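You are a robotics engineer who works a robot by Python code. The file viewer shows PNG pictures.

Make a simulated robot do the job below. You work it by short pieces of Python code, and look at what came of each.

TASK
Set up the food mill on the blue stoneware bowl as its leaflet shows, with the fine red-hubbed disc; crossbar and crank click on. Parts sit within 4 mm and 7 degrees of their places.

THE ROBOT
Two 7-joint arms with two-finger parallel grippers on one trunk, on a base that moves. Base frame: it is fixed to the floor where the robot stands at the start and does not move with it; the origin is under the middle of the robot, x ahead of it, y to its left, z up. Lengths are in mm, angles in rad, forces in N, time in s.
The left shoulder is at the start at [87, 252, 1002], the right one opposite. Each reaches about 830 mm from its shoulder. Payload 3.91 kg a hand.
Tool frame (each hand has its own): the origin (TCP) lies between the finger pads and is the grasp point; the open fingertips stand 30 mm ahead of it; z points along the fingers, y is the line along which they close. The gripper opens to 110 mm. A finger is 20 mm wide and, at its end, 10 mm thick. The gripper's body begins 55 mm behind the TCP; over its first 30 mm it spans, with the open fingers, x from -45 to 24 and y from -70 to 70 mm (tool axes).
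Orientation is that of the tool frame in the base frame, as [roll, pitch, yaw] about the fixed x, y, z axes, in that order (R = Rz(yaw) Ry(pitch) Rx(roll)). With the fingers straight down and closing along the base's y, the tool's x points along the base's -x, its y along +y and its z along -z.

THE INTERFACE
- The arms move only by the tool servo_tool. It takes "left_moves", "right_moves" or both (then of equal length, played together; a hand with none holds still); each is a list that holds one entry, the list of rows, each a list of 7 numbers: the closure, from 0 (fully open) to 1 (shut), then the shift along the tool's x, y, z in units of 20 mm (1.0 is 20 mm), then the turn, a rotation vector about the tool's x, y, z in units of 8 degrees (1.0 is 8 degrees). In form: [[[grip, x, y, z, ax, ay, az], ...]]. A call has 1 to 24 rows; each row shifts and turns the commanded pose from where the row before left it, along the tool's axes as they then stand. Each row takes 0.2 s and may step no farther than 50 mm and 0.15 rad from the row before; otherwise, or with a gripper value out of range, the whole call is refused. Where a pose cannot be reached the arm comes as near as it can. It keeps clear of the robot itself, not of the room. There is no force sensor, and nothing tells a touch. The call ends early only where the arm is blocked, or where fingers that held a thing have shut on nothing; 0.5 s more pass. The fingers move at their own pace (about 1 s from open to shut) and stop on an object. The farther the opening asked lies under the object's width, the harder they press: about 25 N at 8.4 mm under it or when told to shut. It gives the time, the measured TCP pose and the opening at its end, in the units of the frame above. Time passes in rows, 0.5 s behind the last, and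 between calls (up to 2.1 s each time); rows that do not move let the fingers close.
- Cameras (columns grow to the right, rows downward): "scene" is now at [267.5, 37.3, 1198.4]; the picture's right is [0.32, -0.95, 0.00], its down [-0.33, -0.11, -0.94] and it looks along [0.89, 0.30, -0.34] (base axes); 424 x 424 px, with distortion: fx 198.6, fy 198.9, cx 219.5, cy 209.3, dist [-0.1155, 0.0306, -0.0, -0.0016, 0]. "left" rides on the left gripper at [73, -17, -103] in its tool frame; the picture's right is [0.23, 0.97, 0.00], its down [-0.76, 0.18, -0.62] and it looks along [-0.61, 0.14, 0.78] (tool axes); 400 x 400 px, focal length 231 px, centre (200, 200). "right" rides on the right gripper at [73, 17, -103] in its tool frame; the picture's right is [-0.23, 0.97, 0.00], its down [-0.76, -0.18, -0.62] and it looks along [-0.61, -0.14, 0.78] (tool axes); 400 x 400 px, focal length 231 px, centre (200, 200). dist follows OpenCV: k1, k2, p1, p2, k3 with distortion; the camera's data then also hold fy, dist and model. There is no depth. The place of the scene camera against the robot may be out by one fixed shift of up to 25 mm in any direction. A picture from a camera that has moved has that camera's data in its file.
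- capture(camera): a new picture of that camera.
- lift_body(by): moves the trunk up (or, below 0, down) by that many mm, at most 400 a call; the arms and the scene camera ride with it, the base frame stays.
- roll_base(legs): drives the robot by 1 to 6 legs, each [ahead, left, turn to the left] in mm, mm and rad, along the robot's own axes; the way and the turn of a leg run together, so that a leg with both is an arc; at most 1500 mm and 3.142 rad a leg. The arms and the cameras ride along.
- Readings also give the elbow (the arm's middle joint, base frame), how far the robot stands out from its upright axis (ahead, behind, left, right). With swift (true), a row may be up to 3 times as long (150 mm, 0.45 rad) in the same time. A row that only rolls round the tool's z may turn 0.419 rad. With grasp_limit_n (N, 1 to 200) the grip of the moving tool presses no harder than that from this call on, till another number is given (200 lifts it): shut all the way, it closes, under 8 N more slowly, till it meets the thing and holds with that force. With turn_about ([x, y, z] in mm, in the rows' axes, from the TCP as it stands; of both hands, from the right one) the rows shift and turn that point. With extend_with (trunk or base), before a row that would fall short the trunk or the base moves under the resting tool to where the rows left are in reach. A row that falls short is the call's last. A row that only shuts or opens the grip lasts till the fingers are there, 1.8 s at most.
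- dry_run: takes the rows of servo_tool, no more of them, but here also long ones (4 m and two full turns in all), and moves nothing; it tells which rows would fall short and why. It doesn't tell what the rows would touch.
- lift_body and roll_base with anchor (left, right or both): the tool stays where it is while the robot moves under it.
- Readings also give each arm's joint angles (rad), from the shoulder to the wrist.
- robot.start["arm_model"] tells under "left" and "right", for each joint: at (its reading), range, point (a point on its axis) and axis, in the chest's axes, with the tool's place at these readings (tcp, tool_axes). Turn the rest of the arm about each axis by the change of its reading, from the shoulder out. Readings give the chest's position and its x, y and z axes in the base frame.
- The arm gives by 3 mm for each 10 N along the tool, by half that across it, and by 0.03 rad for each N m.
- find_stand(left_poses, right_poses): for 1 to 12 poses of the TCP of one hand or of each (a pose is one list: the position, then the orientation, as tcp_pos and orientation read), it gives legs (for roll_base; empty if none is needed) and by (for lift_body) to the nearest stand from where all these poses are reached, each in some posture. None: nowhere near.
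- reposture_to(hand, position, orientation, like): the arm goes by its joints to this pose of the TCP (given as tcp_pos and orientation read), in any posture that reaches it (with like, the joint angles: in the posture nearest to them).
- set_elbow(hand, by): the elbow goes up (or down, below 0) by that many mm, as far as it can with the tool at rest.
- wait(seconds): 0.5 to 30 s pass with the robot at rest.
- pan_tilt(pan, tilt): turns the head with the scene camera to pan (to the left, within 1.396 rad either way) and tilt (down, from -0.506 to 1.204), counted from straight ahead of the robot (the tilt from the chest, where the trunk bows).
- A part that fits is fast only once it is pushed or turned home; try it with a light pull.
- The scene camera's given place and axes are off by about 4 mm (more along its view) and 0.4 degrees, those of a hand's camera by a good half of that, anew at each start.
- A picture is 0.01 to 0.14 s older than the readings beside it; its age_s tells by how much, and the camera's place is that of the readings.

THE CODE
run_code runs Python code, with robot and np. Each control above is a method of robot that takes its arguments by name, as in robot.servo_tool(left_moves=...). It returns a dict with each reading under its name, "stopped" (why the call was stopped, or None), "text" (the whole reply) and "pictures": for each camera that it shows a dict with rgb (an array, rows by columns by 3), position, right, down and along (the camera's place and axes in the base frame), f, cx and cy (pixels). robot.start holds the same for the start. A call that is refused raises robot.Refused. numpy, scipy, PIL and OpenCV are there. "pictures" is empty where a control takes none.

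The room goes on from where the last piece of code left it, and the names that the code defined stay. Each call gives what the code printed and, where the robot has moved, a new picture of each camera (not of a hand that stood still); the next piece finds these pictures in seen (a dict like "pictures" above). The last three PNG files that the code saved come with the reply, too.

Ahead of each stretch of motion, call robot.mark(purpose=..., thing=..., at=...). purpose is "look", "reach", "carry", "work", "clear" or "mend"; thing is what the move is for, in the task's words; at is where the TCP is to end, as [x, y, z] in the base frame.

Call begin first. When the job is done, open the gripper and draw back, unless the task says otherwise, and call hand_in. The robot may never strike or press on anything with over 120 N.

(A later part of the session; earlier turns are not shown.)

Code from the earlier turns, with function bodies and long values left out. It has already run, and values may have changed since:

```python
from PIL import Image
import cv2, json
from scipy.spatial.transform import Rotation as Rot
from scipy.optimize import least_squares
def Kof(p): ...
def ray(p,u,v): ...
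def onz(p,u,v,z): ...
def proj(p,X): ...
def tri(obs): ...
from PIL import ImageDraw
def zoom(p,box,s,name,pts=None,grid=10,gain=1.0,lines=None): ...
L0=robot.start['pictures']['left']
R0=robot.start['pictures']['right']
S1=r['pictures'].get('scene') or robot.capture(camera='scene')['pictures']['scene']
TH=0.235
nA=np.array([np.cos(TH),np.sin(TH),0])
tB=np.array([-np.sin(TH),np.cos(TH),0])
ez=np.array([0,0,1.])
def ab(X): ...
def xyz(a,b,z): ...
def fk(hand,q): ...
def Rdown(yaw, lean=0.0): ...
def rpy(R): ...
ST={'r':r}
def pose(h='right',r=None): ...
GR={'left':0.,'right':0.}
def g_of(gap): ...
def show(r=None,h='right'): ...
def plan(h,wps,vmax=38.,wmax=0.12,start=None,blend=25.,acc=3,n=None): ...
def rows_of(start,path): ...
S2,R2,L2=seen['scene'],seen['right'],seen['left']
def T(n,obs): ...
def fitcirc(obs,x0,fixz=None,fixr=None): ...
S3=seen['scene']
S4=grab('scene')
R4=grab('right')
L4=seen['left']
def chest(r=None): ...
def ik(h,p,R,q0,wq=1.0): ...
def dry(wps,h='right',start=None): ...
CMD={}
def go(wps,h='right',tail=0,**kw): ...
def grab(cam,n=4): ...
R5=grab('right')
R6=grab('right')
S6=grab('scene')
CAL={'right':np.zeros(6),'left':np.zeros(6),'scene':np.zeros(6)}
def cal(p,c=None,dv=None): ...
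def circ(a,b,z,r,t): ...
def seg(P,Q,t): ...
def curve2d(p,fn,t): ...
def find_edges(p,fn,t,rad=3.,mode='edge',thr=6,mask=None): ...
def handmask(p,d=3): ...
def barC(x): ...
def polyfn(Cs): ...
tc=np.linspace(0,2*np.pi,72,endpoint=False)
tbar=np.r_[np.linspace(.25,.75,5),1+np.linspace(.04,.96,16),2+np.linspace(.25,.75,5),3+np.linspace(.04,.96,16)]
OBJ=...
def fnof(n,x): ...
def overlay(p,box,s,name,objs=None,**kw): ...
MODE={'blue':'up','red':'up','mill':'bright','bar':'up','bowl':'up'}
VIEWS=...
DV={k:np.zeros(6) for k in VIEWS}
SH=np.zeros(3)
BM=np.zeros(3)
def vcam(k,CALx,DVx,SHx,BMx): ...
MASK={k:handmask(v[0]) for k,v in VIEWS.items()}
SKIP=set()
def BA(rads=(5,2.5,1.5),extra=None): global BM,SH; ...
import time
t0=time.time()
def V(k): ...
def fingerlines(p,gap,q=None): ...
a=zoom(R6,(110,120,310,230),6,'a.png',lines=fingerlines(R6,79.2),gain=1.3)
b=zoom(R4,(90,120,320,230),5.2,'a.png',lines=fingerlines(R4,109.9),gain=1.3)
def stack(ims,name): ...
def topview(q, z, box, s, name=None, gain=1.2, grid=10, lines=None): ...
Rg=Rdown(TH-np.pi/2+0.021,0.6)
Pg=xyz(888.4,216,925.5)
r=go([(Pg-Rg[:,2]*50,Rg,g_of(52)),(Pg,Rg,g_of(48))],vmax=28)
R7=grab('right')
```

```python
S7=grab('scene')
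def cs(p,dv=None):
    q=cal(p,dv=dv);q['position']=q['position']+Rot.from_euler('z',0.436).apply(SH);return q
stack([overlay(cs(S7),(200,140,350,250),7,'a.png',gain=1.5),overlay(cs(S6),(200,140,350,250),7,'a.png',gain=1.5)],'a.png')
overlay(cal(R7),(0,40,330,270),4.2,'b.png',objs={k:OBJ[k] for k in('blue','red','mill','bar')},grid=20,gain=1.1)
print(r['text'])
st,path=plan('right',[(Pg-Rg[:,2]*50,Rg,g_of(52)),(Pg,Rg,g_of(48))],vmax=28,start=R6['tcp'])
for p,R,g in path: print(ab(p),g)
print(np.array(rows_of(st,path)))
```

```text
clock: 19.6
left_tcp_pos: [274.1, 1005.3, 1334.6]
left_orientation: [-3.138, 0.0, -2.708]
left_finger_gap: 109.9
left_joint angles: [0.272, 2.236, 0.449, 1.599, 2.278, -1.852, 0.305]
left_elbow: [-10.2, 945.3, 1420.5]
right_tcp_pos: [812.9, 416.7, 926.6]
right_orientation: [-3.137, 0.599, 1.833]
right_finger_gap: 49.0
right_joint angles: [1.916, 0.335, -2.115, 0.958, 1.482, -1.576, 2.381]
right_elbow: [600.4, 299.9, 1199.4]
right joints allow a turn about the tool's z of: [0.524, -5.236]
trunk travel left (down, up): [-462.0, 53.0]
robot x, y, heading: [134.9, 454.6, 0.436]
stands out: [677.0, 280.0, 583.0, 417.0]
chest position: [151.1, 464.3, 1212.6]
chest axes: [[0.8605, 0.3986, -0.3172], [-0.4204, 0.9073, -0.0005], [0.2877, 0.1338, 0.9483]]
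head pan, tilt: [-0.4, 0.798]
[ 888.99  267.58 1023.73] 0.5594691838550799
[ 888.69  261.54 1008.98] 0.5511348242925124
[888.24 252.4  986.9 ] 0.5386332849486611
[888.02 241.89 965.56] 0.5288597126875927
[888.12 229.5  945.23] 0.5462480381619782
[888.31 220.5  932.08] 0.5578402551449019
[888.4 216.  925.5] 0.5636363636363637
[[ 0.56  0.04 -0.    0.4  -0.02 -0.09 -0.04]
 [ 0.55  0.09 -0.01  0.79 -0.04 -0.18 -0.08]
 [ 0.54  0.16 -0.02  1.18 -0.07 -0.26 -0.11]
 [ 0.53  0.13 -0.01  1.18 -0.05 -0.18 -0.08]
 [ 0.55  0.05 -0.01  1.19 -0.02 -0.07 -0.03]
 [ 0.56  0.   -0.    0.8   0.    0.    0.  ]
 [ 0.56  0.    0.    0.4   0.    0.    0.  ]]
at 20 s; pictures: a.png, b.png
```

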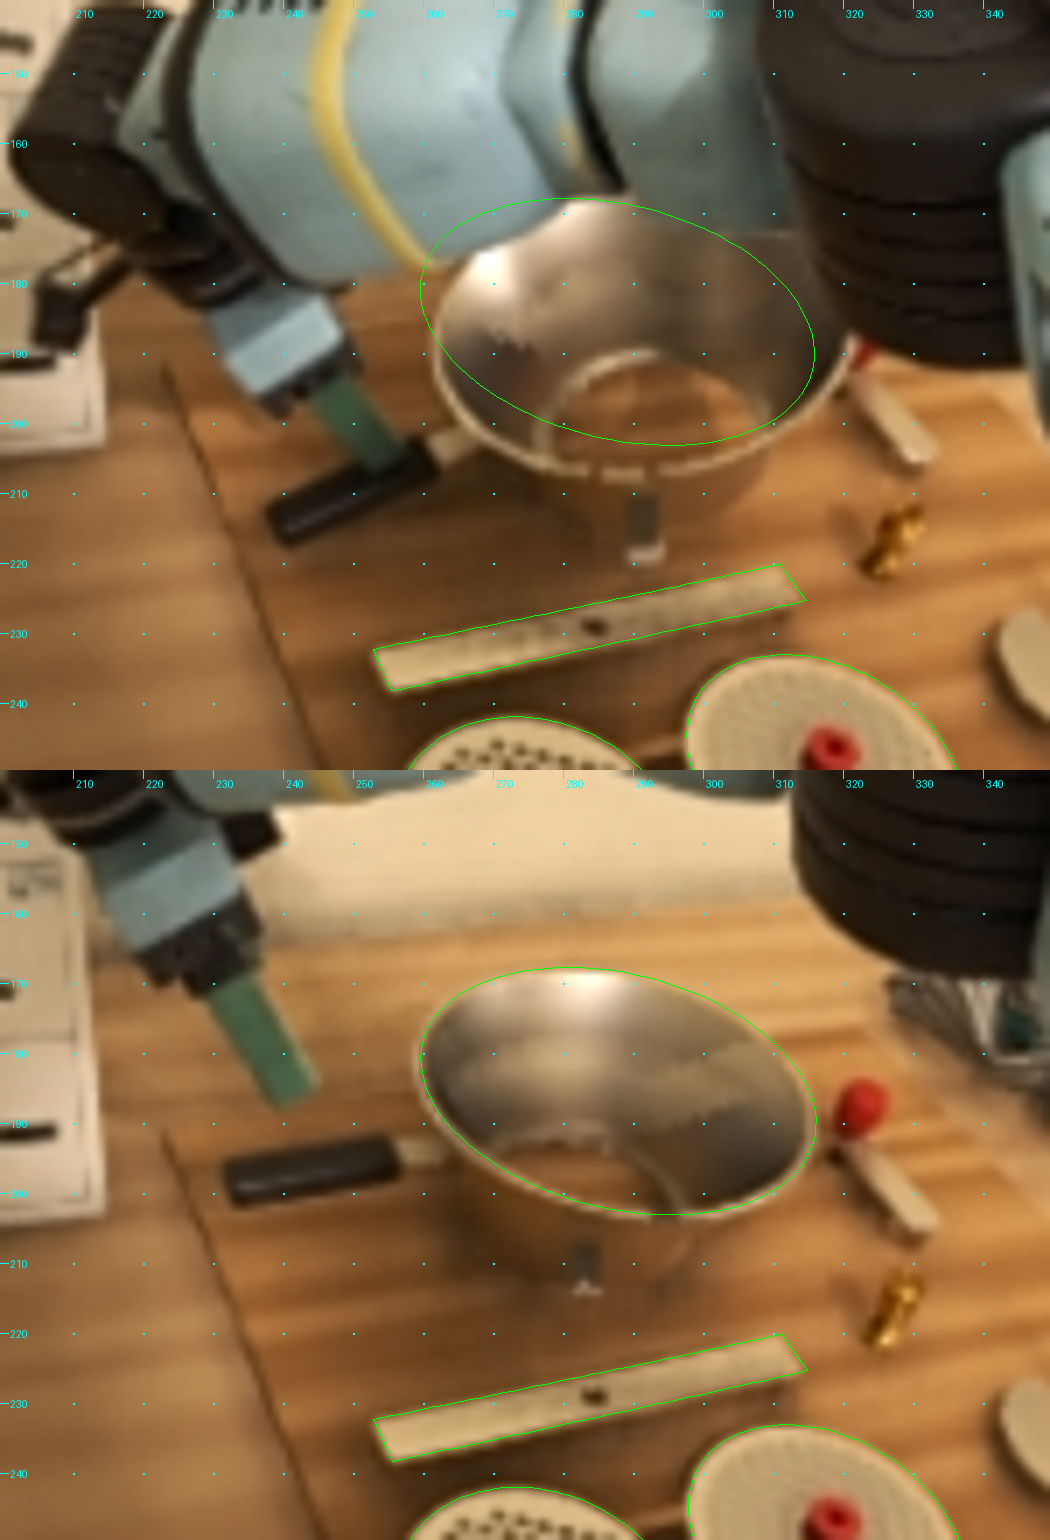

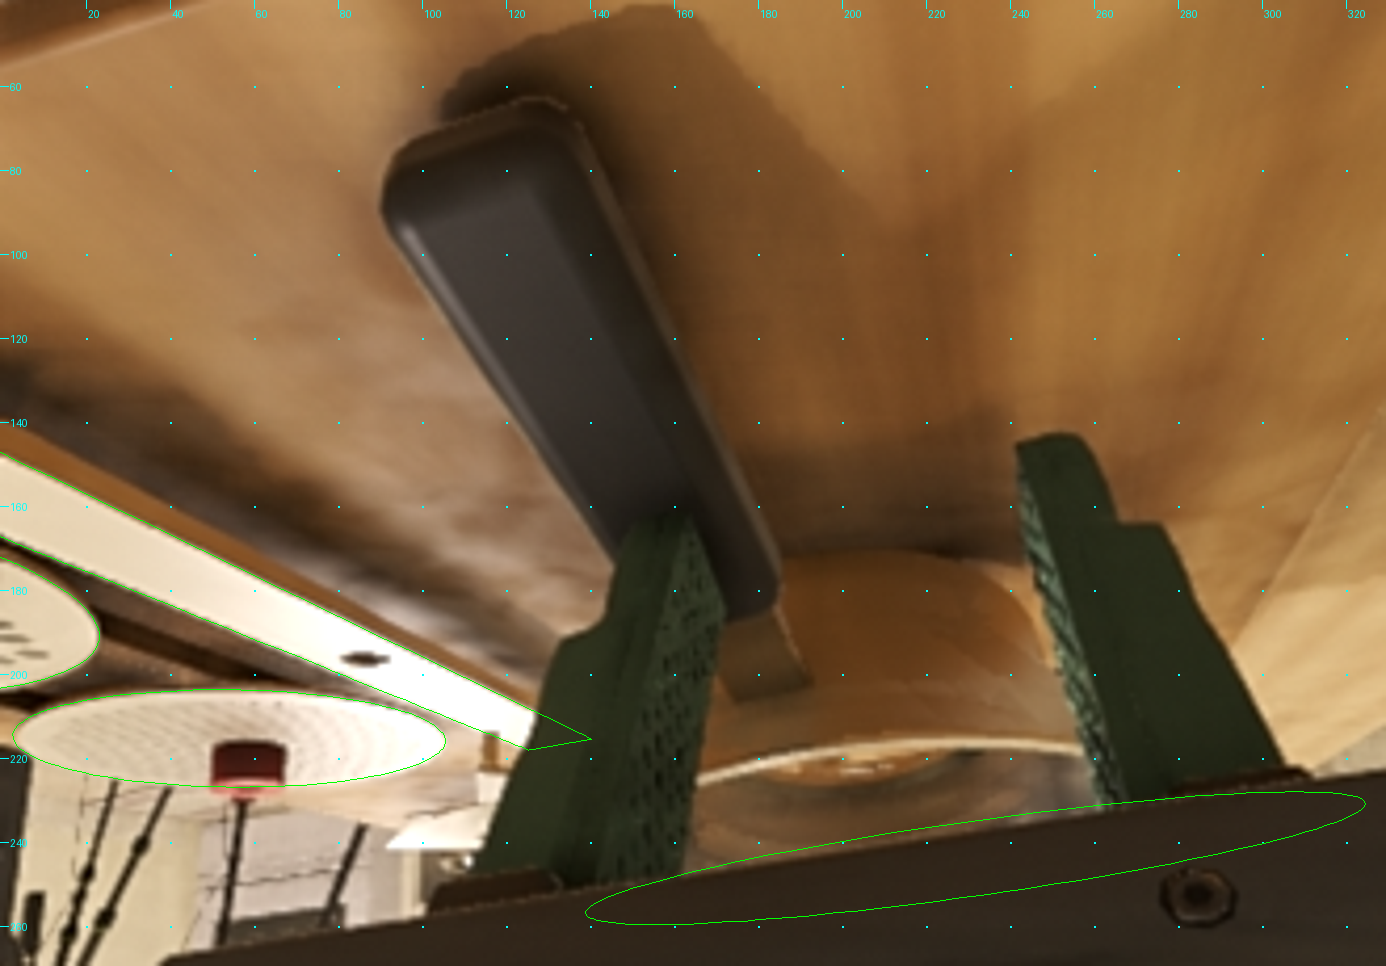

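```python
def bodyT(x):
    # x: a,b,z of the rim centre, tilt about a, about b (deg), handle heading from +a (deg)
    R=Rot.from_rotvec(np.radians(x[3])*nA+np.radians(x[4])*tB).as_matrix()@Rot.from_euler('z',TH+np.radians(x[5])).as_matrix()
    return xyz(*x[:3]),R
def ring(r,z,n=60): t=np.linspace(0,2*np.pi,n);return np.stack([r*np.cos(t),r*np.sin(t),z+0*t],1)
def rect(x0,x1,w,z,ang=0): return Rot.from_euler('z',np.radians(ang)).apply([[x0,-w,z],[x1,-w,z],[x1,w,z],[x0,w,z],[x0,-w,z]])
BODYL=[ring(97,0),rect(120,200,12,-25),rect(88,120,8.5,-26)]+[rect(80,105.5,7.5,-42,k) for k in(60,180,300)]+[ring(63,-86)]
def bodylines(q,x):
    c,R=bodyT(x);return [proj(q,c+L@R.T) for L in BODYL]
xb0=np.array([891.5,74.3,945.5,0,0,91.2])
q7=cal(R7);s7=cs(S7)
def dcurve(q,L,pts):
    uv=proj(q,L);out=[]
    for P in np.array(pts,float):
        i=np.argmin(np.linalg.norm((uv[:-1]+uv[1:])/2-P,axis=1));t=uv[i+1]-uv[i];t/=np.linalg.norm(t);out.append((P[0]-uv[i,0])*t[1]-(P[1]-uv[i,1])*t[0])
    return np.array(out)
def f(x):
    c,R=bodyT(x);W=lambda L:c+np.array(L,float)@R.T
    return np.r_[dcurve(q7,W(ring(97,0,400)),[(167,224.5),(190,219),(215,216.5),(240,216),(255,217.5)]),
      dcurve(s7,W(ring(97,0,400)),[(261.3,187),(264,196),(272,203.5),(286,207.3),(300,205.3),(312,199),(319,191)]),
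      (proj(q7,W([[88,8.5,-26],[88,-8.5,-26]]))-[(174.5,206.5),(193,202)]).ravel()*.5,
      (proj(s7,W([Rot.from_euler('z',np.radians(60)).apply([105,0,-42]),[200,0,-27]]))-[(291.5,218.7),(239,215)]).ravel()*.5]
s=least_squares(f,xb0+[-20,0,10,-15,0,0]);print(s.x,s.fun);xb7=s.x
c,R=bodyT(xb7);B=c+ring(63,-86,200)@R.T;print('lowest',ab(B[B[:,2].argmin()]),'bottom centre',ab(c+R@[0,0,-86]))
P,Q=R7['tcp']
for pt in([10,-24.5,30],[10,-34.5,30],[-10,-24.5,30],[10,24.5,30]): print(ab(P+Q@pt),R.T@(P+Q@pt-c))
stack([zoom(R7,(60,40,330,270),3.8,'a.png',grid=20,lines=bodylines(q7,xb7)),zoom(S7,(200,150,350,240),7,'a.png',gain=1.5,lines=bodylines(s7,xb7))],'a.png')
zoom(R6,(130,30,330,230),5,'b.png',grid=20,lines=bodylines(V('R6'),xb0))
```

```text
[865.9   80.84 967.34 -23.21   2.46  91.75] [-0.04 -0.08  0.33 -0.29 -0.56 -0.69  0.16 -0.18 -0.77 -0.67 -0.21  0.37 -0.37 -1.09 -0.18 -1.03 -0.1  -0.91 -0.08 -0.01]
lowest [867.79 104.54 863.42] bottom centre [862.32  46.95 888.38]
[863.19 206.71 896.28] [143.67  -3.57 -15.77]
[853.19 206.46 896.32] [143.82   6.42 -16.25]
[863.64 190.2  907.55] [124.05  -3.09 -11.9 ]
[912.17 207.92 896.09] [142.93 -52.51 -13.42]
at 20 s; pictures: a.png, b.png
```

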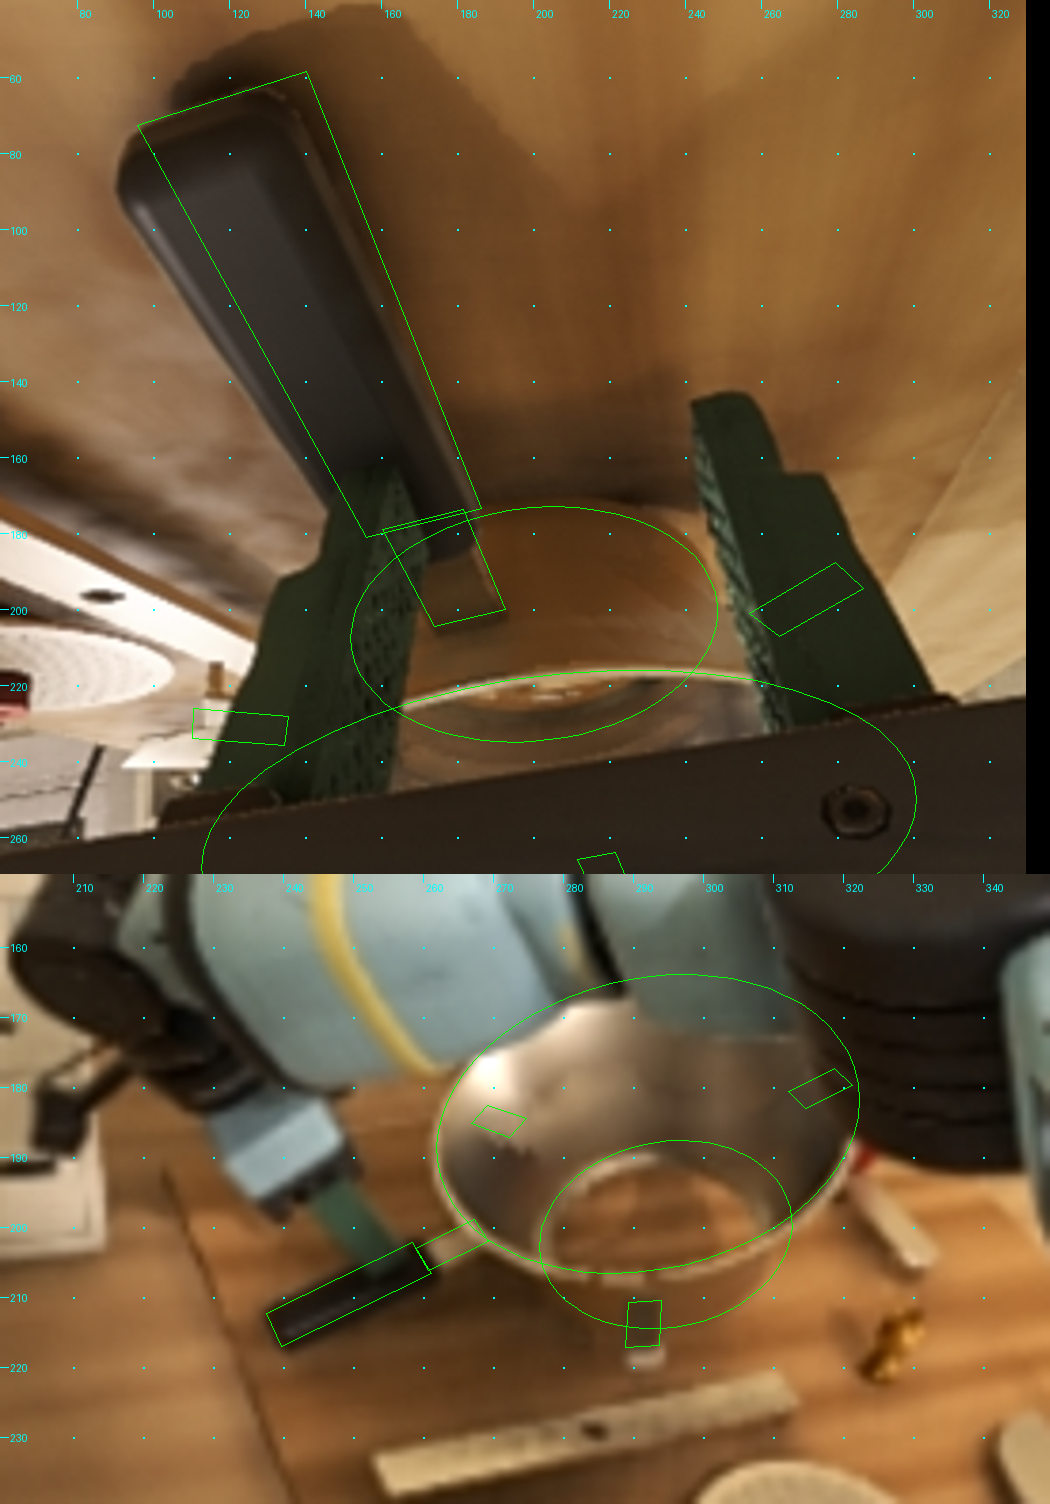

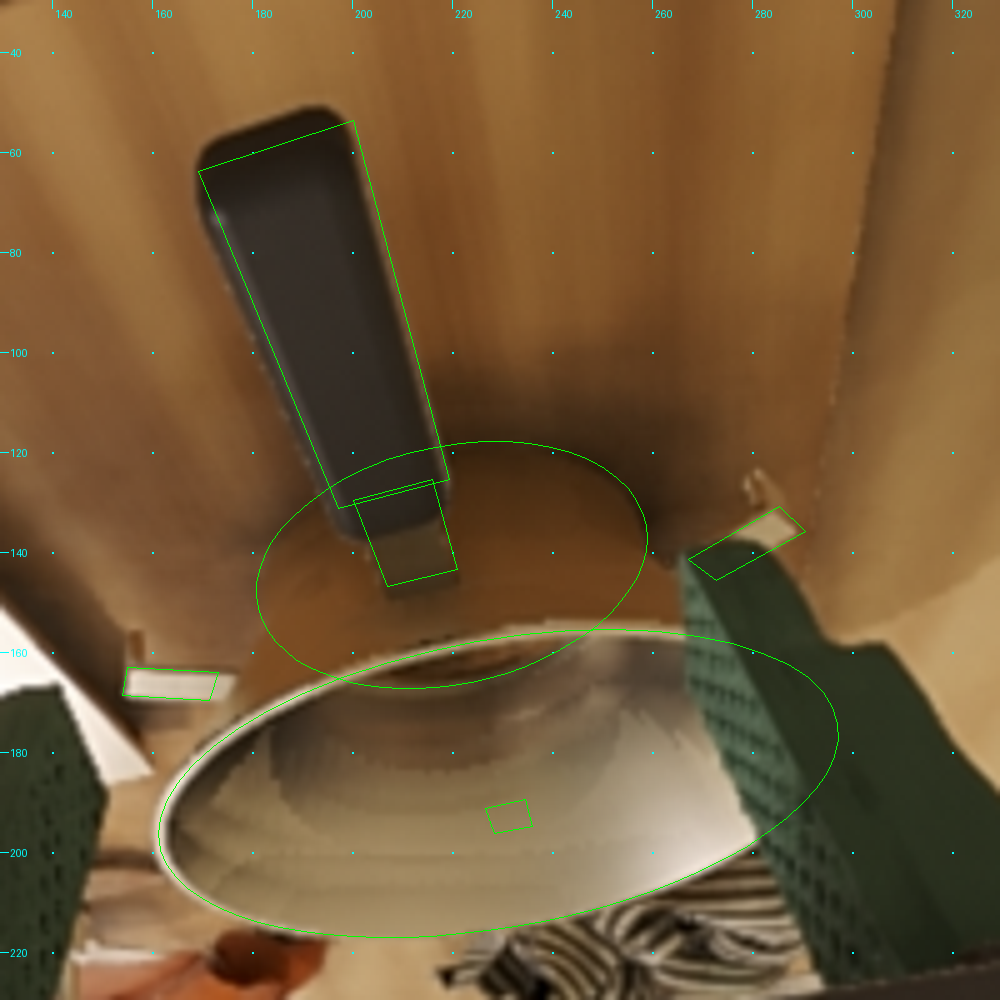

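```python
def blob(p,u,v,rad,fn):
    im=np.asarray(p['rgb'],float);yy,xx=np.mgrid[:im.shape[0],:im.shape[1]];w=fn(im)*(((xx-u)**2+(yy-v)**2)<rad*rad)
    return (w*xx).sum()/w.sum(),(w*yy).sum()/w.sum(),w.sum()
red=lambda im:np.clip((im[...,0]/(im[...,1]+3)-1.9)/0.6,0,1)
ob=[(V(k),)+blob(VIEWS[k][0],u,v,6.5,red)[:2] for k,u,v in(('R2',266.5,210),('S4',322.5,187.5),('S2',283,257.5),('S1',287.5,218))]
T('knob',ob)
T('crank hub top',[(V('R2'),258.7,192),(V('S4'),330.5,203),(V('S2'),283.3,272.5)])
T('spring',[(V('R0'),295,222),(V('R2'),273.8,174.3),(V('S2'),269,276),(V('S4'),329,213)])
T('shaft',[(V('R0'),259,226),(V('R2'),243.7,170.3),(V('L2'),11.5,176.5)])
print(ab(c+R@np.array([-105.5,0,-42])))
```

```text
knob [895.63 -90.38 895.68] [[-0.0, -0.2], [-0.1, 0.3], [0.1, -0.5], [0.1, 0.0]]
crank hub top [830.95 -92.62 876.99] [[0.4, 0.2], [0.0, 0.3], [0.3, 0.0]]
spring [769.71 -33.97 901.53] [[0.6, -0.1], [0.0, 0.6], [0.0, 0.6], [0.2, -0.1]]
shaft [ 670.43 -102.1   972.43] [[0.2, 0.0], [-0.1, 0.0], [0.0, -0.1]]
[868.28 -32.65 970.19]
at 20 s; pictures: none, as the robot has not moved
```

```python
robot.mark(purpose="mend",thing="food mill body (handle)",at=xyz(864,222,992).tolist())
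r=go([(xyz(887.6,210,968),Rg,None),(xyz(864,222,994),Rg,g_of(85))],vmax=7,blend=8)
R8=grab('right');S8=grab('scene')
xb=np.array([866,42,945.5,0,0,91.7])
stack([zoom(R8,(60,0,360,250),3.6,'a.png',grid=20,lines=bodylines(cal(R8),xb)),zoom(S8,(200,150,350,240),7,'a.png',gain=1.5,lines=bodylines(cs(S8),xb))],'a.png')
```

```text
rows 14 err [ 1.74  2.39 -2.2 ] rot [ 0.01 -0.26  0.08]
t 23.0 stopped None {"right joints allow a turn about the tool's z of": [0.524, -5.411]} abz [865.74 224.39 991.8 ] rpy [3.136, 0.6, 1.825] gap 86.1 q [2.066, 0.412, -2.098, 1.185, 1.517, -1.681, 2.468] elbow [ 652.46  125.53 1246.7 ] chest [151.9, 462.5, 1213.1] base [134.9, 454.6, 0.436]
at 23 s; pictures: scene, right, a.png
```

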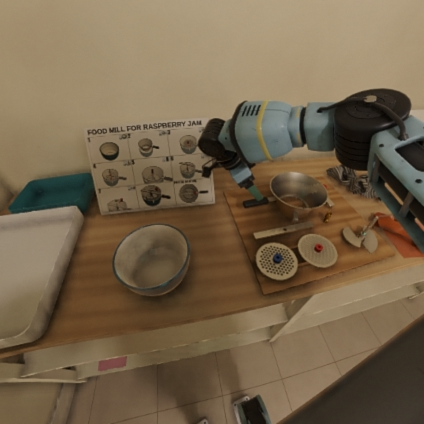

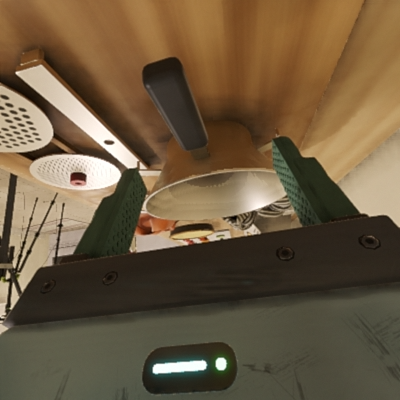

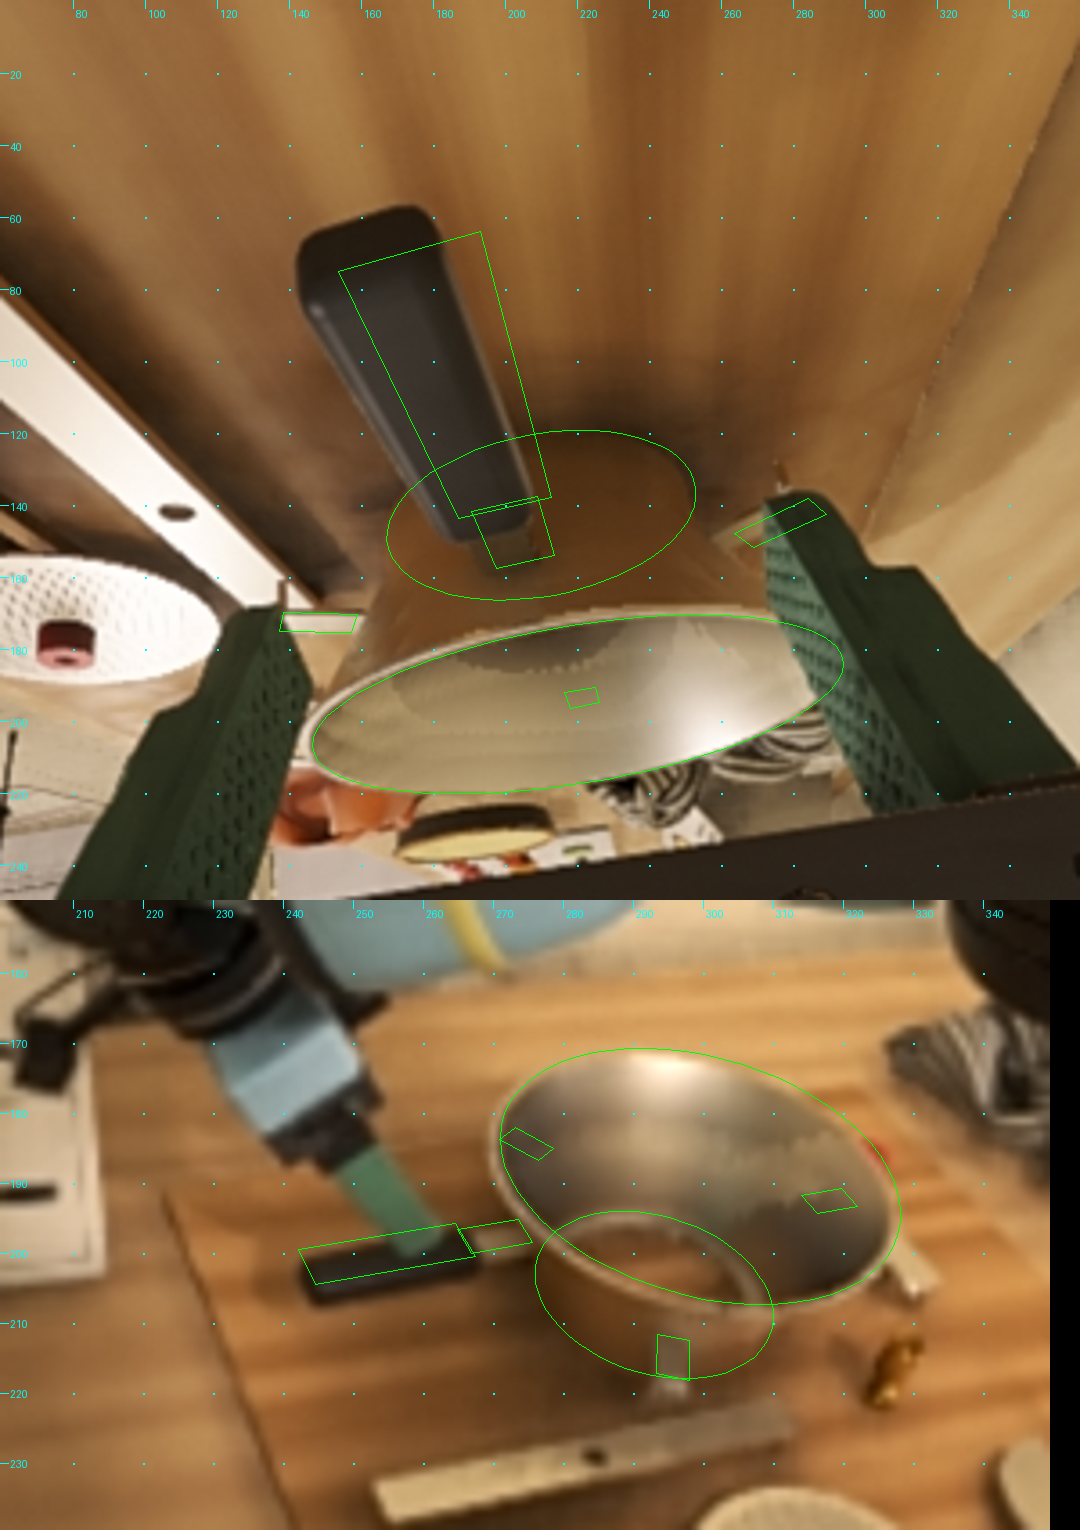

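```python
def camof(p,dv=None): return cs(p,dv) if p['cam']=='scene' else cal(p,dv=dv)
def rob(e,s=0.4): e=e/s;return np.sign(e)*np.sqrt(np.log1p(e*e))*0.6
def localize(p,names,rads=(4,2,1.5),verbose=True):
    dv=np.zeros(6);mk=handmask(p)
    for rad in rads:
        q=camof(p,dv);obs=[]
        for n in names:
            fn=fnof(n,OBJ[n]);t,X=find_edges(q,fn,tbar if n=='bar' else tc,rad,MODE[n],thr=8 if MODE[n]=='up' else 4,mask=mk)
            if len(t)>3: obs.append((fn,t,X))
        def e(dv):
            q=camof(p,dv);o=[]
            for fn,t,X in obs: u,nn=curve2d(q,fn,t);o.append(((X-u)*nn).sum(1))
            return np.concatenate(o)
        dv=least_squares(lambda d:np.r_[rob(e(d)),d/np.array([.7,.7,.7,2,2,2])],dv).x
    if verbose: print('dv',dv,'n',len(e(dv)),'med',np.median(np.abs(e(dv))).round(2))
    q=camof(p,dv);q['dv']=dv;return q
def fitcurve(qs,mk_fn,x0,tt,mode,rads=(4,2,1.5),thr=5,usemask=True,prior=None):
    x=np.array(x0,float)
    for rad in rads:
        obs=[(q,)+find_edges(q,mk_fn(x),tt,rad,mode,thr=thr,mask=handmask(q) if usemask else None) for q in qs]
        def e(x):
            o=[]
            for q,t,X in obs:
                if len(t): u,nn=curve2d(q,mk_fn(x),t);o.append(((X-u)*nn).sum(1))
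            return np.concatenate(o)
        x=least_squares(lambda x:np.r_[rob(e(x)),(x-np.array(x0))/(np.array(prior) if prior is not None else 100)],x).x
    print('fit',x,'n',[len(o[1]) for o in obs],'med',np.median(np.abs(e(x))).round(2));return x
q7=localize(R7,['blue','red','bar']);q8=localize(R8,['blue','red','bar']);s8=localize(S8,['blue','red','bar','bowl'])
m8=fitcurve([q8,s8],lambda x:(lambda t:circ(*x,97,t)),[865,44,945.5],tc,'bright')
sph=np.array([[np.cos(a)*np.cos(b),np.sin(a)*np.cos(b),np.sin(b)] for a in np.linspace(0,2*np.pi,24,endpoint=False) for b in np.linspace(-1.5,1.5,11)])
def rbox(x0,x1,w,z0,z1,rr): return np.concatenate([sph*rr+[x,y,z] for x in(x0+rr,x1-rr) for y in(-w+rr,w-rr) for z in(z0+rr,z1-rr)])
from scipy.spatial import ConvexHull
def hulld(uv,X): E=ConvexHull(uv).equations;return (X@E[:,:2].T+E[:,2]).max(1)
def hull_line(uv): v=ConvexHull(uv).vertices;return uv[np.r_[v,v[0]]]
def contour(p,seed,fn,up=4):
    im=cv2.resize(np.asarray(p['rgb'],np.float32),None,fx=up,fy=up,interpolation=cv2.INTER_CUBIC);m=fn(im).astype(np.uint8)
    m=cv2.morphologyEx(m,cv2.MORPH_OPEN,np.ones((7,7)))
    n,lab=cv2.connectedComponents(m);m=(lab==lab[int(seed[1]*up),int(seed[0]*up)]).astype(np.uint8)
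    c=max(cv2.findContours(m,cv2.RETR_EXTERNAL,cv2.CHAIN_APPROX_NONE)[0],key=len)[:,0,:].astype(float);return ((c+.5)/up-.5)[::6]
hf=lambda im:(im[...,0]-im[...,2])<30
xb8=np.array([*m8,0,0,93.])
HO=[(V('R6'),contour(R6,(195,95),hf),0),(cal(R5),contour(R5,(40,68),lambda im:(im[...,0]-im[...,2])<45),0),(V('R4'),contour(R4,(105,162),lambda im:(im[...,0]-im[...,2])<45),0),(q8,contour(R8,(178,105),hf),1)]
def f(x):
    e=[];B=rbox(x[0],x[1],x[2],x[3],x[4],4.)
    for q,X,k in HO:
        c,R=bodyT(np.r_[(xb8 if k else xb0)[:5],x[5+k]]);e.append(hulld(proj(q,c+B@R.T),X))
    return rob(np.concatenate(e),0.7)
s=least_squares(f,[118,198,12,-33,-18,91.2,93],diff_step=1e-3);print(s.x);HB=s.x;xb8[5]=HB[6]
B=rbox(*HB[:5],4.);c,R=bodyT(xb8);c0,R0_=bodyT(np.r_[xb0[:5],HB[5]])
stack([zoom(R8,(110,40,260,170),6,'a.png',pts=HO[3][1],lines=[hull_line(proj(q8,c+B@R.T))],gain=1.4),zoom(R5,(0,40,100,90),9,'a.png',pts=HO[1][1],lines=[hull_line(proj(cal(R5),c0+B@R0_.T))])],'a.png')
```

```text
dv [ 0.03 -0.06  0.03  0.87 -0.41 -0.38] n 113 med 0.13
dv [-0.13  0.63  0.08  0.4   0.69 -1.8 ] n 139 med 0.23
dv [ 0.37 -0.1   0.23 -0.53 -1.15 -1.26] n 254 med 0.12
fit [863.4   45.06 945.07] n [52, 62] med 0.25
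[114.42 199.33  11.33 -33.61 -17.51  91.71  93.29]
at 23 s; pictures: a.png
```

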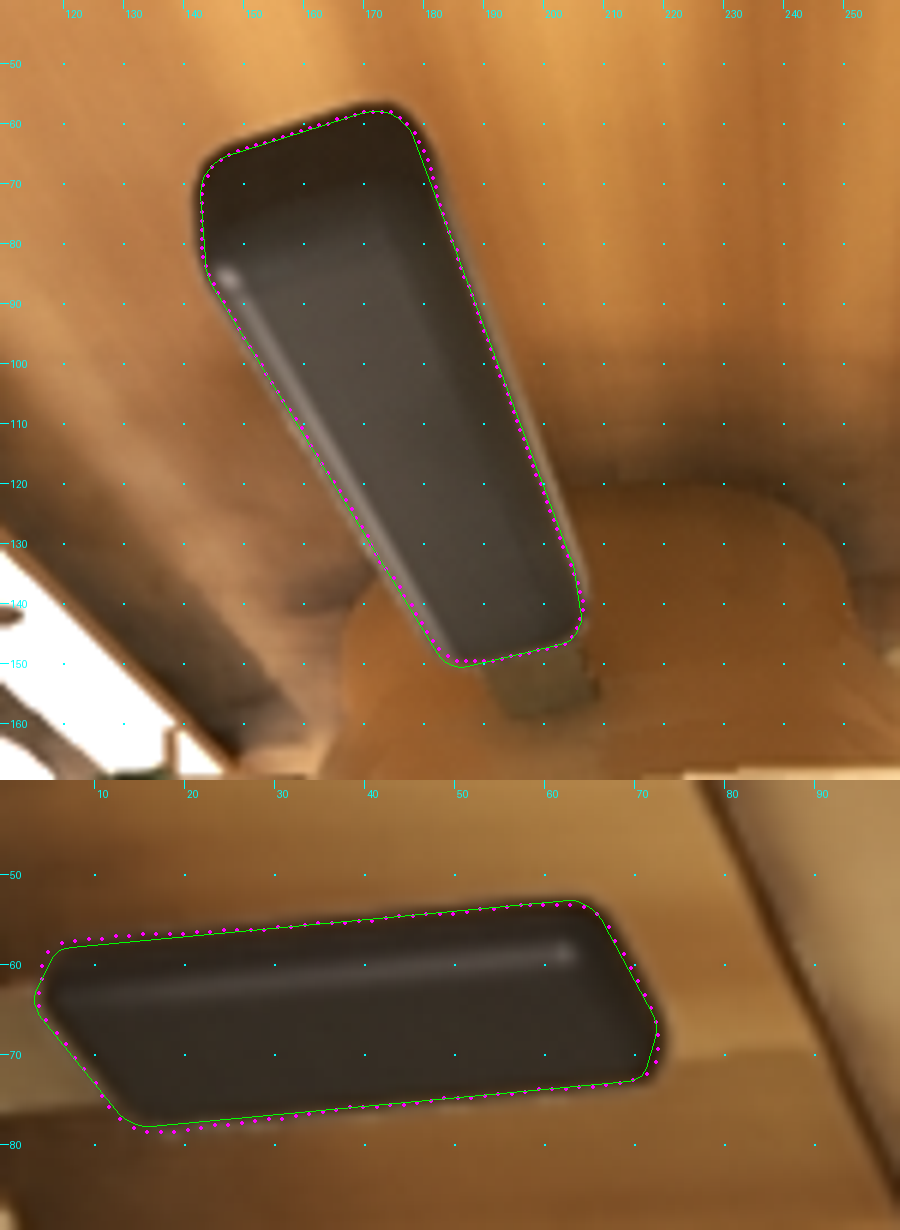

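```python
c,R=bodyT(xb8);Pg=c+R@[138.6,0,-17.2];Rg=Rdown(TH+np.radians(xb8[5])-np.pi,0.6);print(ab(Pg))
robot.mark(purpose="reach",thing="food mill body (handle)",at=Pg.tolist())
r=go([(Pg-Rg[:,2]*42,Rg,g_of(80)),(Pg,Rg,g_of(62))],vmax=16,blend=12)
R9=grab('right');q9=localize(R9,['blue','red','bar'])
zoom(R9,(60,60,360,260),4,'a.png',grid=20,gain=1.2,lines=[hull_line(proj(q9,c+B@R.T)),proj(q9,c+ring(97,0)@R.T)])
```

```text
[855.45 183.43 927.87]
rows 7 err [-2.33 -1.89  0.13] rot [ 0.1   0.18 -0.24]
t 25.0 stopped None {"right joints allow a turn about the tool's z of": [0.524, -5.411]} abz [853.12 181.55 928.  ] rpy [-3.138, 0.598, 1.861] gap 61.3 q [1.997, 0.506, -2.154, 1.272, 1.443, -1.559, 2.491] elbow [ 649.61   92.59 1217.9 ] chest [152.6, 462.8, 1211.3] base [134.9, 454.6, 0.436]
dv [-0.22  0.37 -0.23  1.06 -0.22 -1.16] n 93 med 0.13
at 25 s; pictures: scene, right, a.png
```

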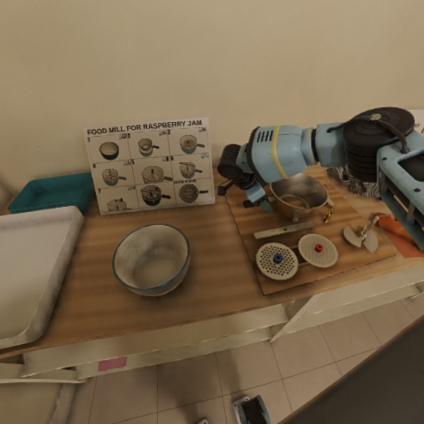

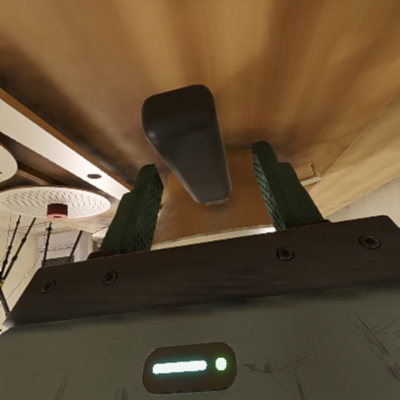

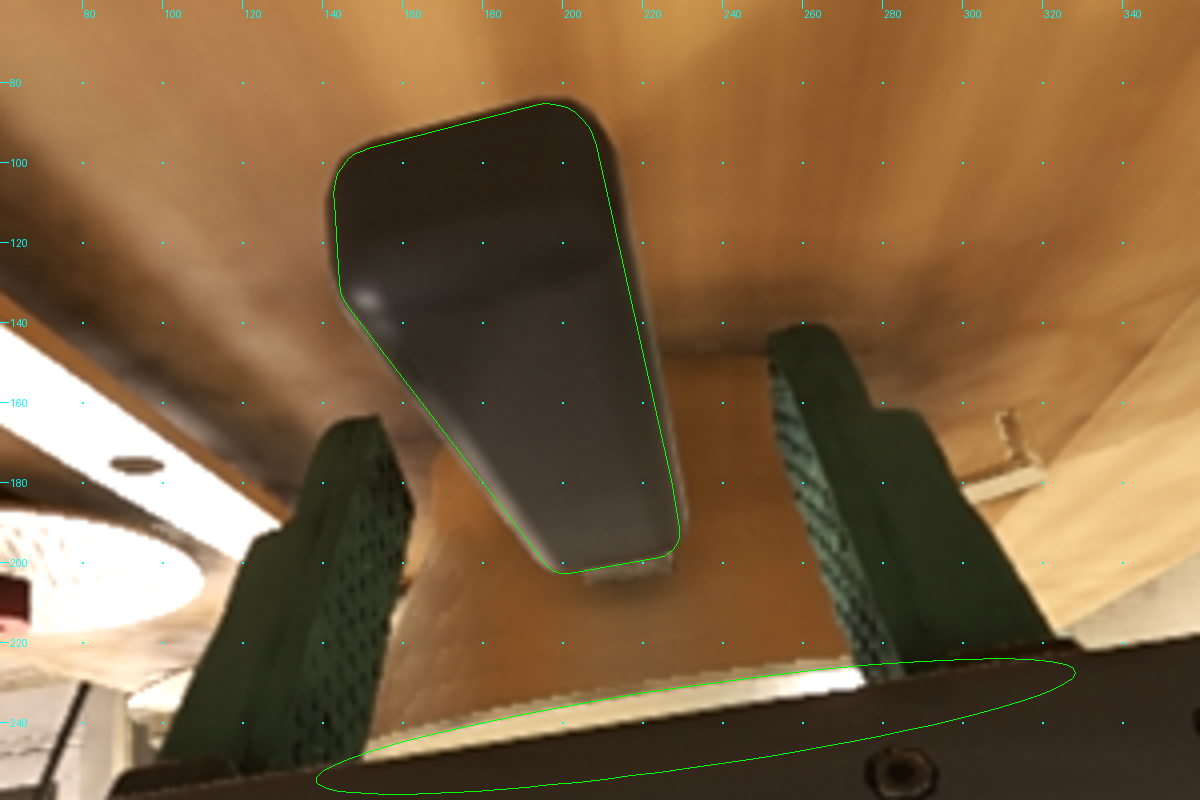

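```python
def camT(p):
    A=np.array([p['right'],p['down'],p['along']]).T;U,_,Vt=np.linalg.svd(A);return np.array(p['position'],float),U@Vt
R0['tcp']=pose('right',robot.start)
offs=[];rots=[]
for p in(R0,R4,R5,R6,R7,R8,R9):
    P,Q=p['tcp'];cp,cA=camT(p);offs.append(Q.T@(cp-P));rots.append(Q.T@cA)
CO=np.mean(offs,0);CR=Rot.from_matrix(rots).mean().as_matrix()
for o,Q in zip(offs,rots): print(o,Rot.from_matrix(Q@CR.T).as_rotvec()*1e3)
def tcp_cam(p): cp,cA=camT(p);Q=cA@CR.T;return cp-Q@CO,Q
TG=[(xyz(800,440,1200),Rdown(TH+0.2,0.42)),(xyz(888,270,1030),Rdown(TH-np.pi/2-0.03,0.5)),(xyz(888.4,216,925.5),Rdown(TH-np.pi/2+0.021,0.6)),(xyz(864,222,994),Rdown(TH-np.pi/2+0.021,0.6)),(Pg,Rg)]
seq=[R4,R5,R6,R7,R8,R9];Cc=tcp_cam(R4)
for i,(tp,tR) in enumerate(TG):
    P,Q=seq[i]['tcp'];dp,dR=Q.T@(tp-P),Q.T@tR
    a,A=tcp_cam(seq[i]);b,Bm=tcp_cam(seq[i+1]);Cc=(Cc[0]+Cc[1]@dp,Cc[1]@dR)
    print('step',ab(b-(a+A@dp)),ab(Rot.from_matrix(Bm@(A@dR).T).as_rotvec()*1e3),'chain',ab(b-Cc[0]),ab(Rot.from_matrix(Bm@Cc[1].T).as_rotvec()*1e3))
```

```text
[  72.69   18.38 -101.41] [-0.55 -0.63 -0.47]
[  73.02   18.74 -100.69] [1.73 1.91 1.06]
[  71.98   17.34 -100.91] [-2.85 -0.85  1.15]
[  74.86   17.34 -101.85] [ 0.57 -0.01 -1.44]
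[  74.4    17.69 -102.82] [ 0.72 -0.42  0.81]
[  72.77   17.64 -102.15] [-0.7   0.29 -0.74]
[  73.33   18.36 -102.53] [ 1.09 -0.29 -0.38]
step [ 0.2  -1.5  -0.72] [-1.04 -1.    0.08] chain [ 0.2  -1.5  -0.72] [-1.04 -1.    0.08]
step [-1.05  1.54  1.18] [ 3.82  0.67 -1.63] chain [-0.67 -0.13  0.72] [ 2.78 -0.32 -1.55]
step [-0.66  0.05  2.04] [0.45 2.76 1.55] chain [-1.38  0.21  2.61] [ 3.23  2.44 -0.01]
step [ 1.97  0.61 -1.92] [ 0.81 -4.89  3.44] chain [0.76 0.6  0.76] [ 4.04 -2.45  3.44]
step [-1.89 -1.2   0.24] [ 1.19  4.32 -5.52] chain [-0.84 -0.38  0.81] [ 5.23  1.86 -2.09]
at 25 s; pictures: none, as the robot has not moved
```

```python
def est(p=None,wc=0.3):
    a=pose();b=tcp_cam(p or robot.capture(camera='right')['pictures']['right']);c=CMD['right'];w=np.array([(1-wc)/2,(1-wc)/2,wc])
    return w@np.array([a[0],b[0],c[0]]),Rot.from_matrix([a[1],b[1],c[1]]).mean(weights=w).as_matrix()
def run(st,path,h='right',**extra):
    rows=rows_of(st,path);assert len(rows)<=24,len(rows)
    rows=[[x if abs(x)>1e-9 else 0. for x in row] for row in rows]
    r=robot.servo_tool(**{h+'_moves':[rows]},**extra);ST['r']=r;GR[h]=path[-1][2];CMD[h]=path[-1][:2]
    p,R=pose(h);print('rows',len(rows),'err',ab(p-path[-1][0]),'rot',np.degrees(ab(Rot.from_matrix(R@path[-1][1].T).as_rotvec())));show(r,h);return r
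st=est(R9);Pg2=xyz(ab(Pg)[0],ab(st[0])[1],st[0][2])
path=[(Pg2,Rg,g_of(40)),(Pg2,Rg,1.)]
r=run(st,path)
R10=grab('right')
robot.mark(purpose="carry",thing="food mill body",at=xyz(706,388,980).tolist())
r=go([(Pg2+25*ez,Rg,1.)],start=CMD['right'],vmax=12,acc=2)
R11=grab('right');S11=grab('scene')
stack([zoom(R10,(60,70,360,260),3.7,'a.png',grid=20,gain=1.2),zoom(R11,(60,70,360,260),3.7,'a.png',grid=20,gain=1.2)],'a.png')
zoom(S11,(200,140,350,240),7,'b.png',gain=1.5,lines=bodylines(cs(S11,s8['dv']),xb8+[0,0,25,0,0,0]))
```

```text
rows 2 err [ 0.56 -0.7  -0.29] rot [-0.16 -0.23 -0.26]
t 25.7 stopped None {"right joints allow a turn about the tool's z of": [0.524, -5.411]} abz [856.01 181.58 927.9 ] rpy [3.137, 0.603, 1.856] gap 25.9 q [1.997, 0.506, -2.154, 1.269, 1.438, -1.557, 2.492] elbow [ 650.15   97.39 1219.  ] chest [152.6, 462.9, 1211.3] base [134.9, 454.6, 0.436]
rows 4 err [1.57 0.08 0.71] rot [ 0.07 -0.31 -0.2 ]
t 26.9 stopped None {"right joints allow a turn about the tool's z of": [0.524, -5.411]} abz [857.02 182.36 953.9 ] rpy [3.135, 0.599, 1.856] gap 26.0 q [2.039, 0.52, -2.135, 1.299, 1.447, -1.599, 2.482] elbow [ 648.59   90.88 1231.3 ] chest [152.8, 462.8, 1211.3] base [134.9, 454.6, 0.436]
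at 27 s; pictures: scene, right, a.png, b.png
```

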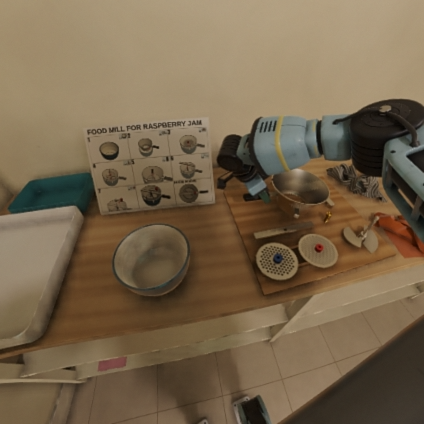

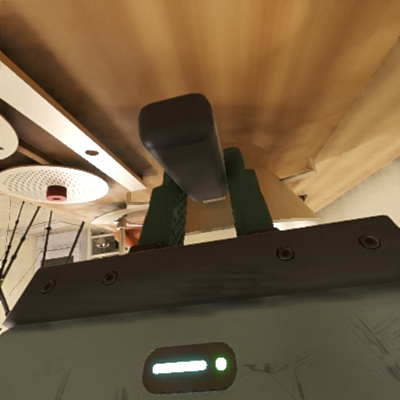

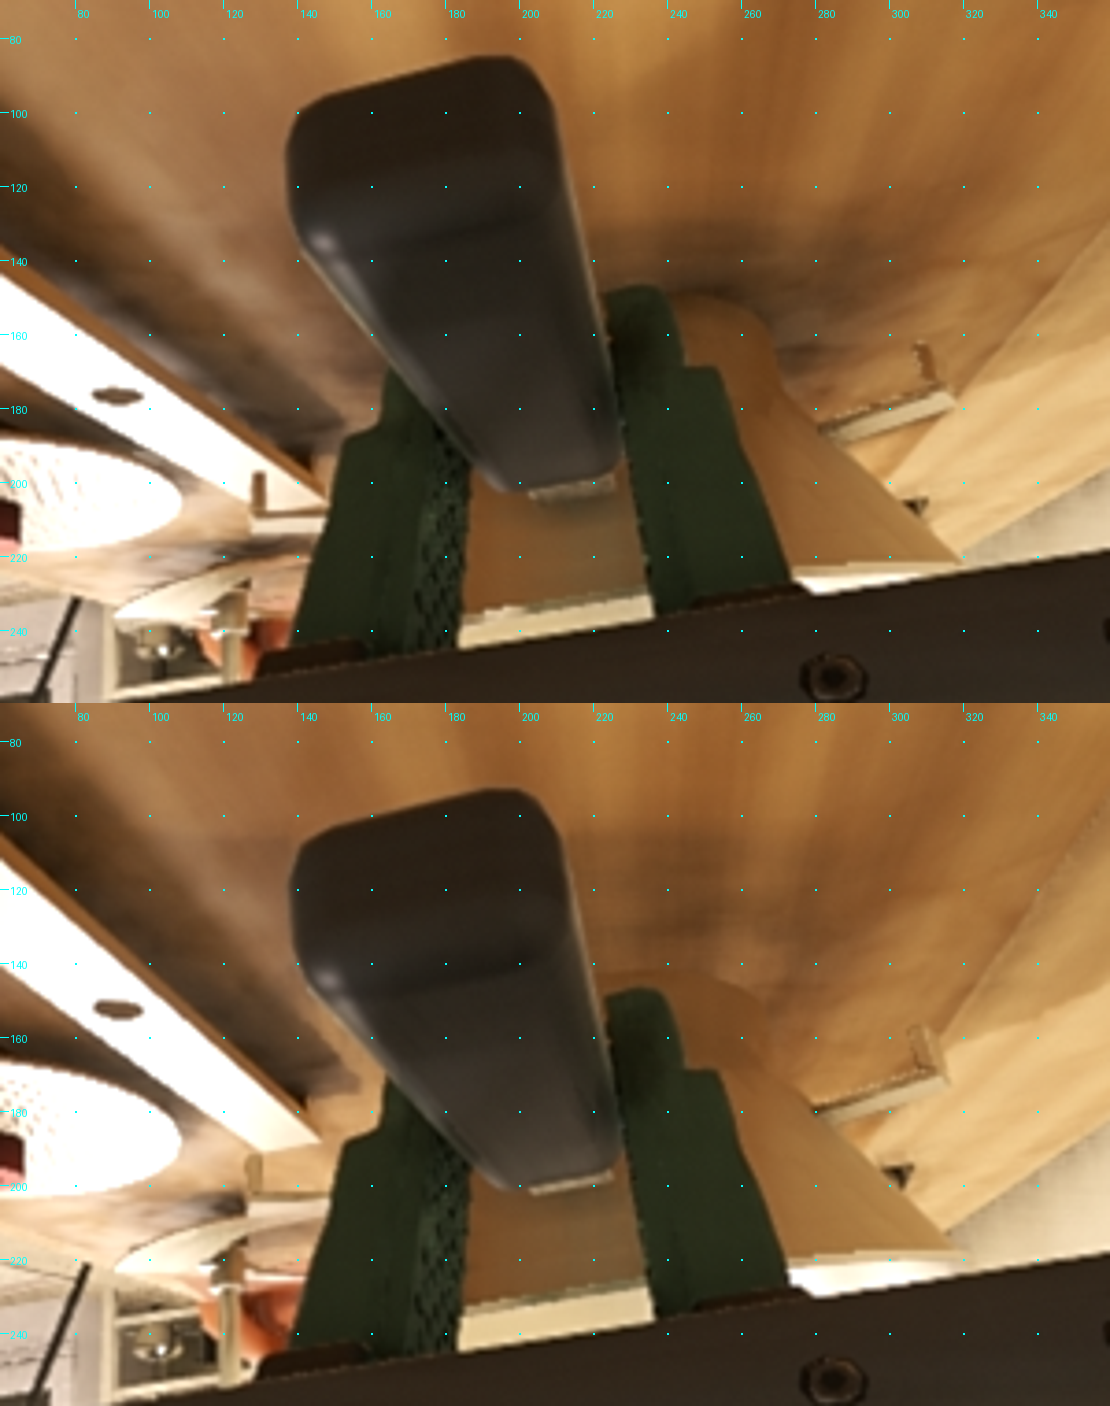

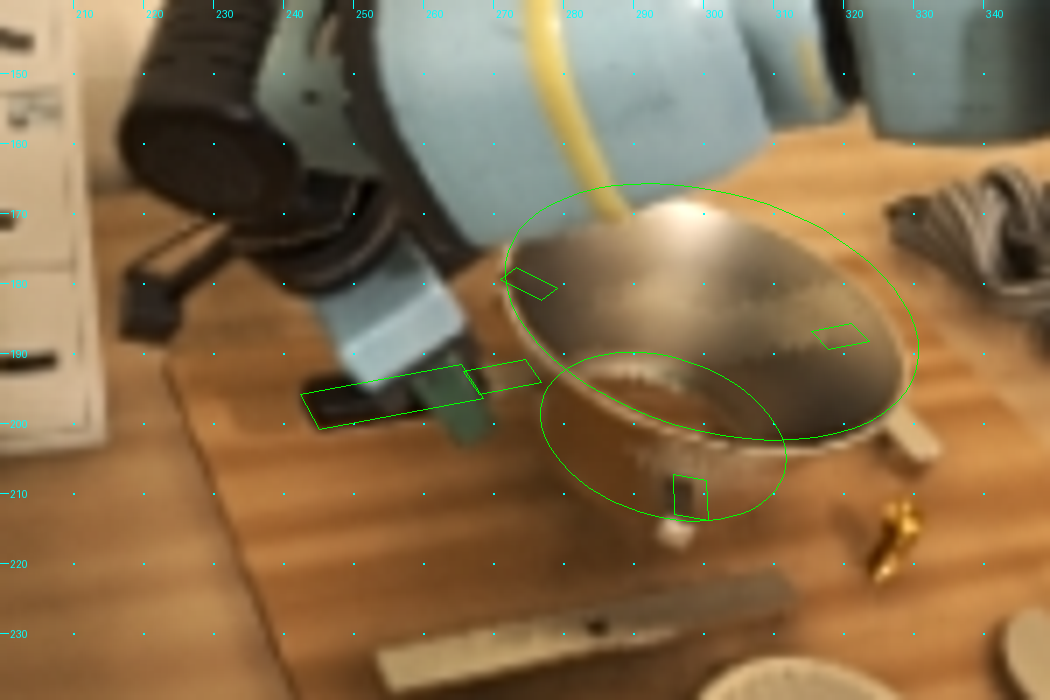

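```python
def shift(A,Bp,box):
    g=lambda p:cv2.cvtColor(np.asarray(p['rgb'],np.float32),cv2.COLOR_RGB2GRAY)
    a=g(A)[box[1]:box[3],box[0]:box[2]];b=g(Bp)[box[1]-15:box[3]+15,box[0]-15:box[2]+15]
    m=cv2.matchTemplate(cv2.resize(b,None,fx=8,fy=8,interpolation=cv2.INTER_CUBIC),cv2.resize(a,None,fx=8,fy=8,interpolation=cv2.INTER_CUBIC),cv2.TM_CCOEFF_NORMED)
    _,v,_,l=cv2.minMaxLoc(m);return np.array(l)/8-15,round(v,3)
bx=(130,75,220,125)
print(shift(R10,R11,bx),shift(R10,seen['right'],bx))
for i in range(3):
    x=robot.capture(camera='right');print(shift(R10,x['pictures']['right'],bx),x['pictures']['right']['age_s'])
print(shift(R10,grab('right',10),bx))
```

```text
(array([1.5, 8. ]), 0.989) (array([1.5, 8. ]), 0.988)
(array([1.5, 8. ]), 0.988) 0.047
(array([1.5, 8. ]), 0.988) 0.047
(array([1.5, 8. ]), 0.988) 0.047
(array([1.5, 8. ]), 0.989)
at 27 s; pictures: none, as the robot has not moved
```

```python
q10=localize(R10,['blue','red','bar']);q11=localize(R11,['blue','red','bar'])
def side(ims):
    o=Image.new('RGB',(sum(i.width for i in ims),max(i.height for i in ims)));x=0
    for i in ims: o.paste(i,(x,0));x+=i.width
    return o
stack([side([zoom(p,(118,185,158,220),16,'a.png',grid=5,gain=1.1),zoom(p,(275,152,325,192),14,'a.png',grid=5,gain=1.1)]) for p in(R10,R11)],'a.png')
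```

```text
dv [-0.99  0.25 -0.49  2.53 -0.22 -2.56] n 97 med 0.15
dv [ 0.05  0.42  0.4  -1.11  0.69 -1.23] n 106 med 0.14
at 27 s; pictures: a.png
```

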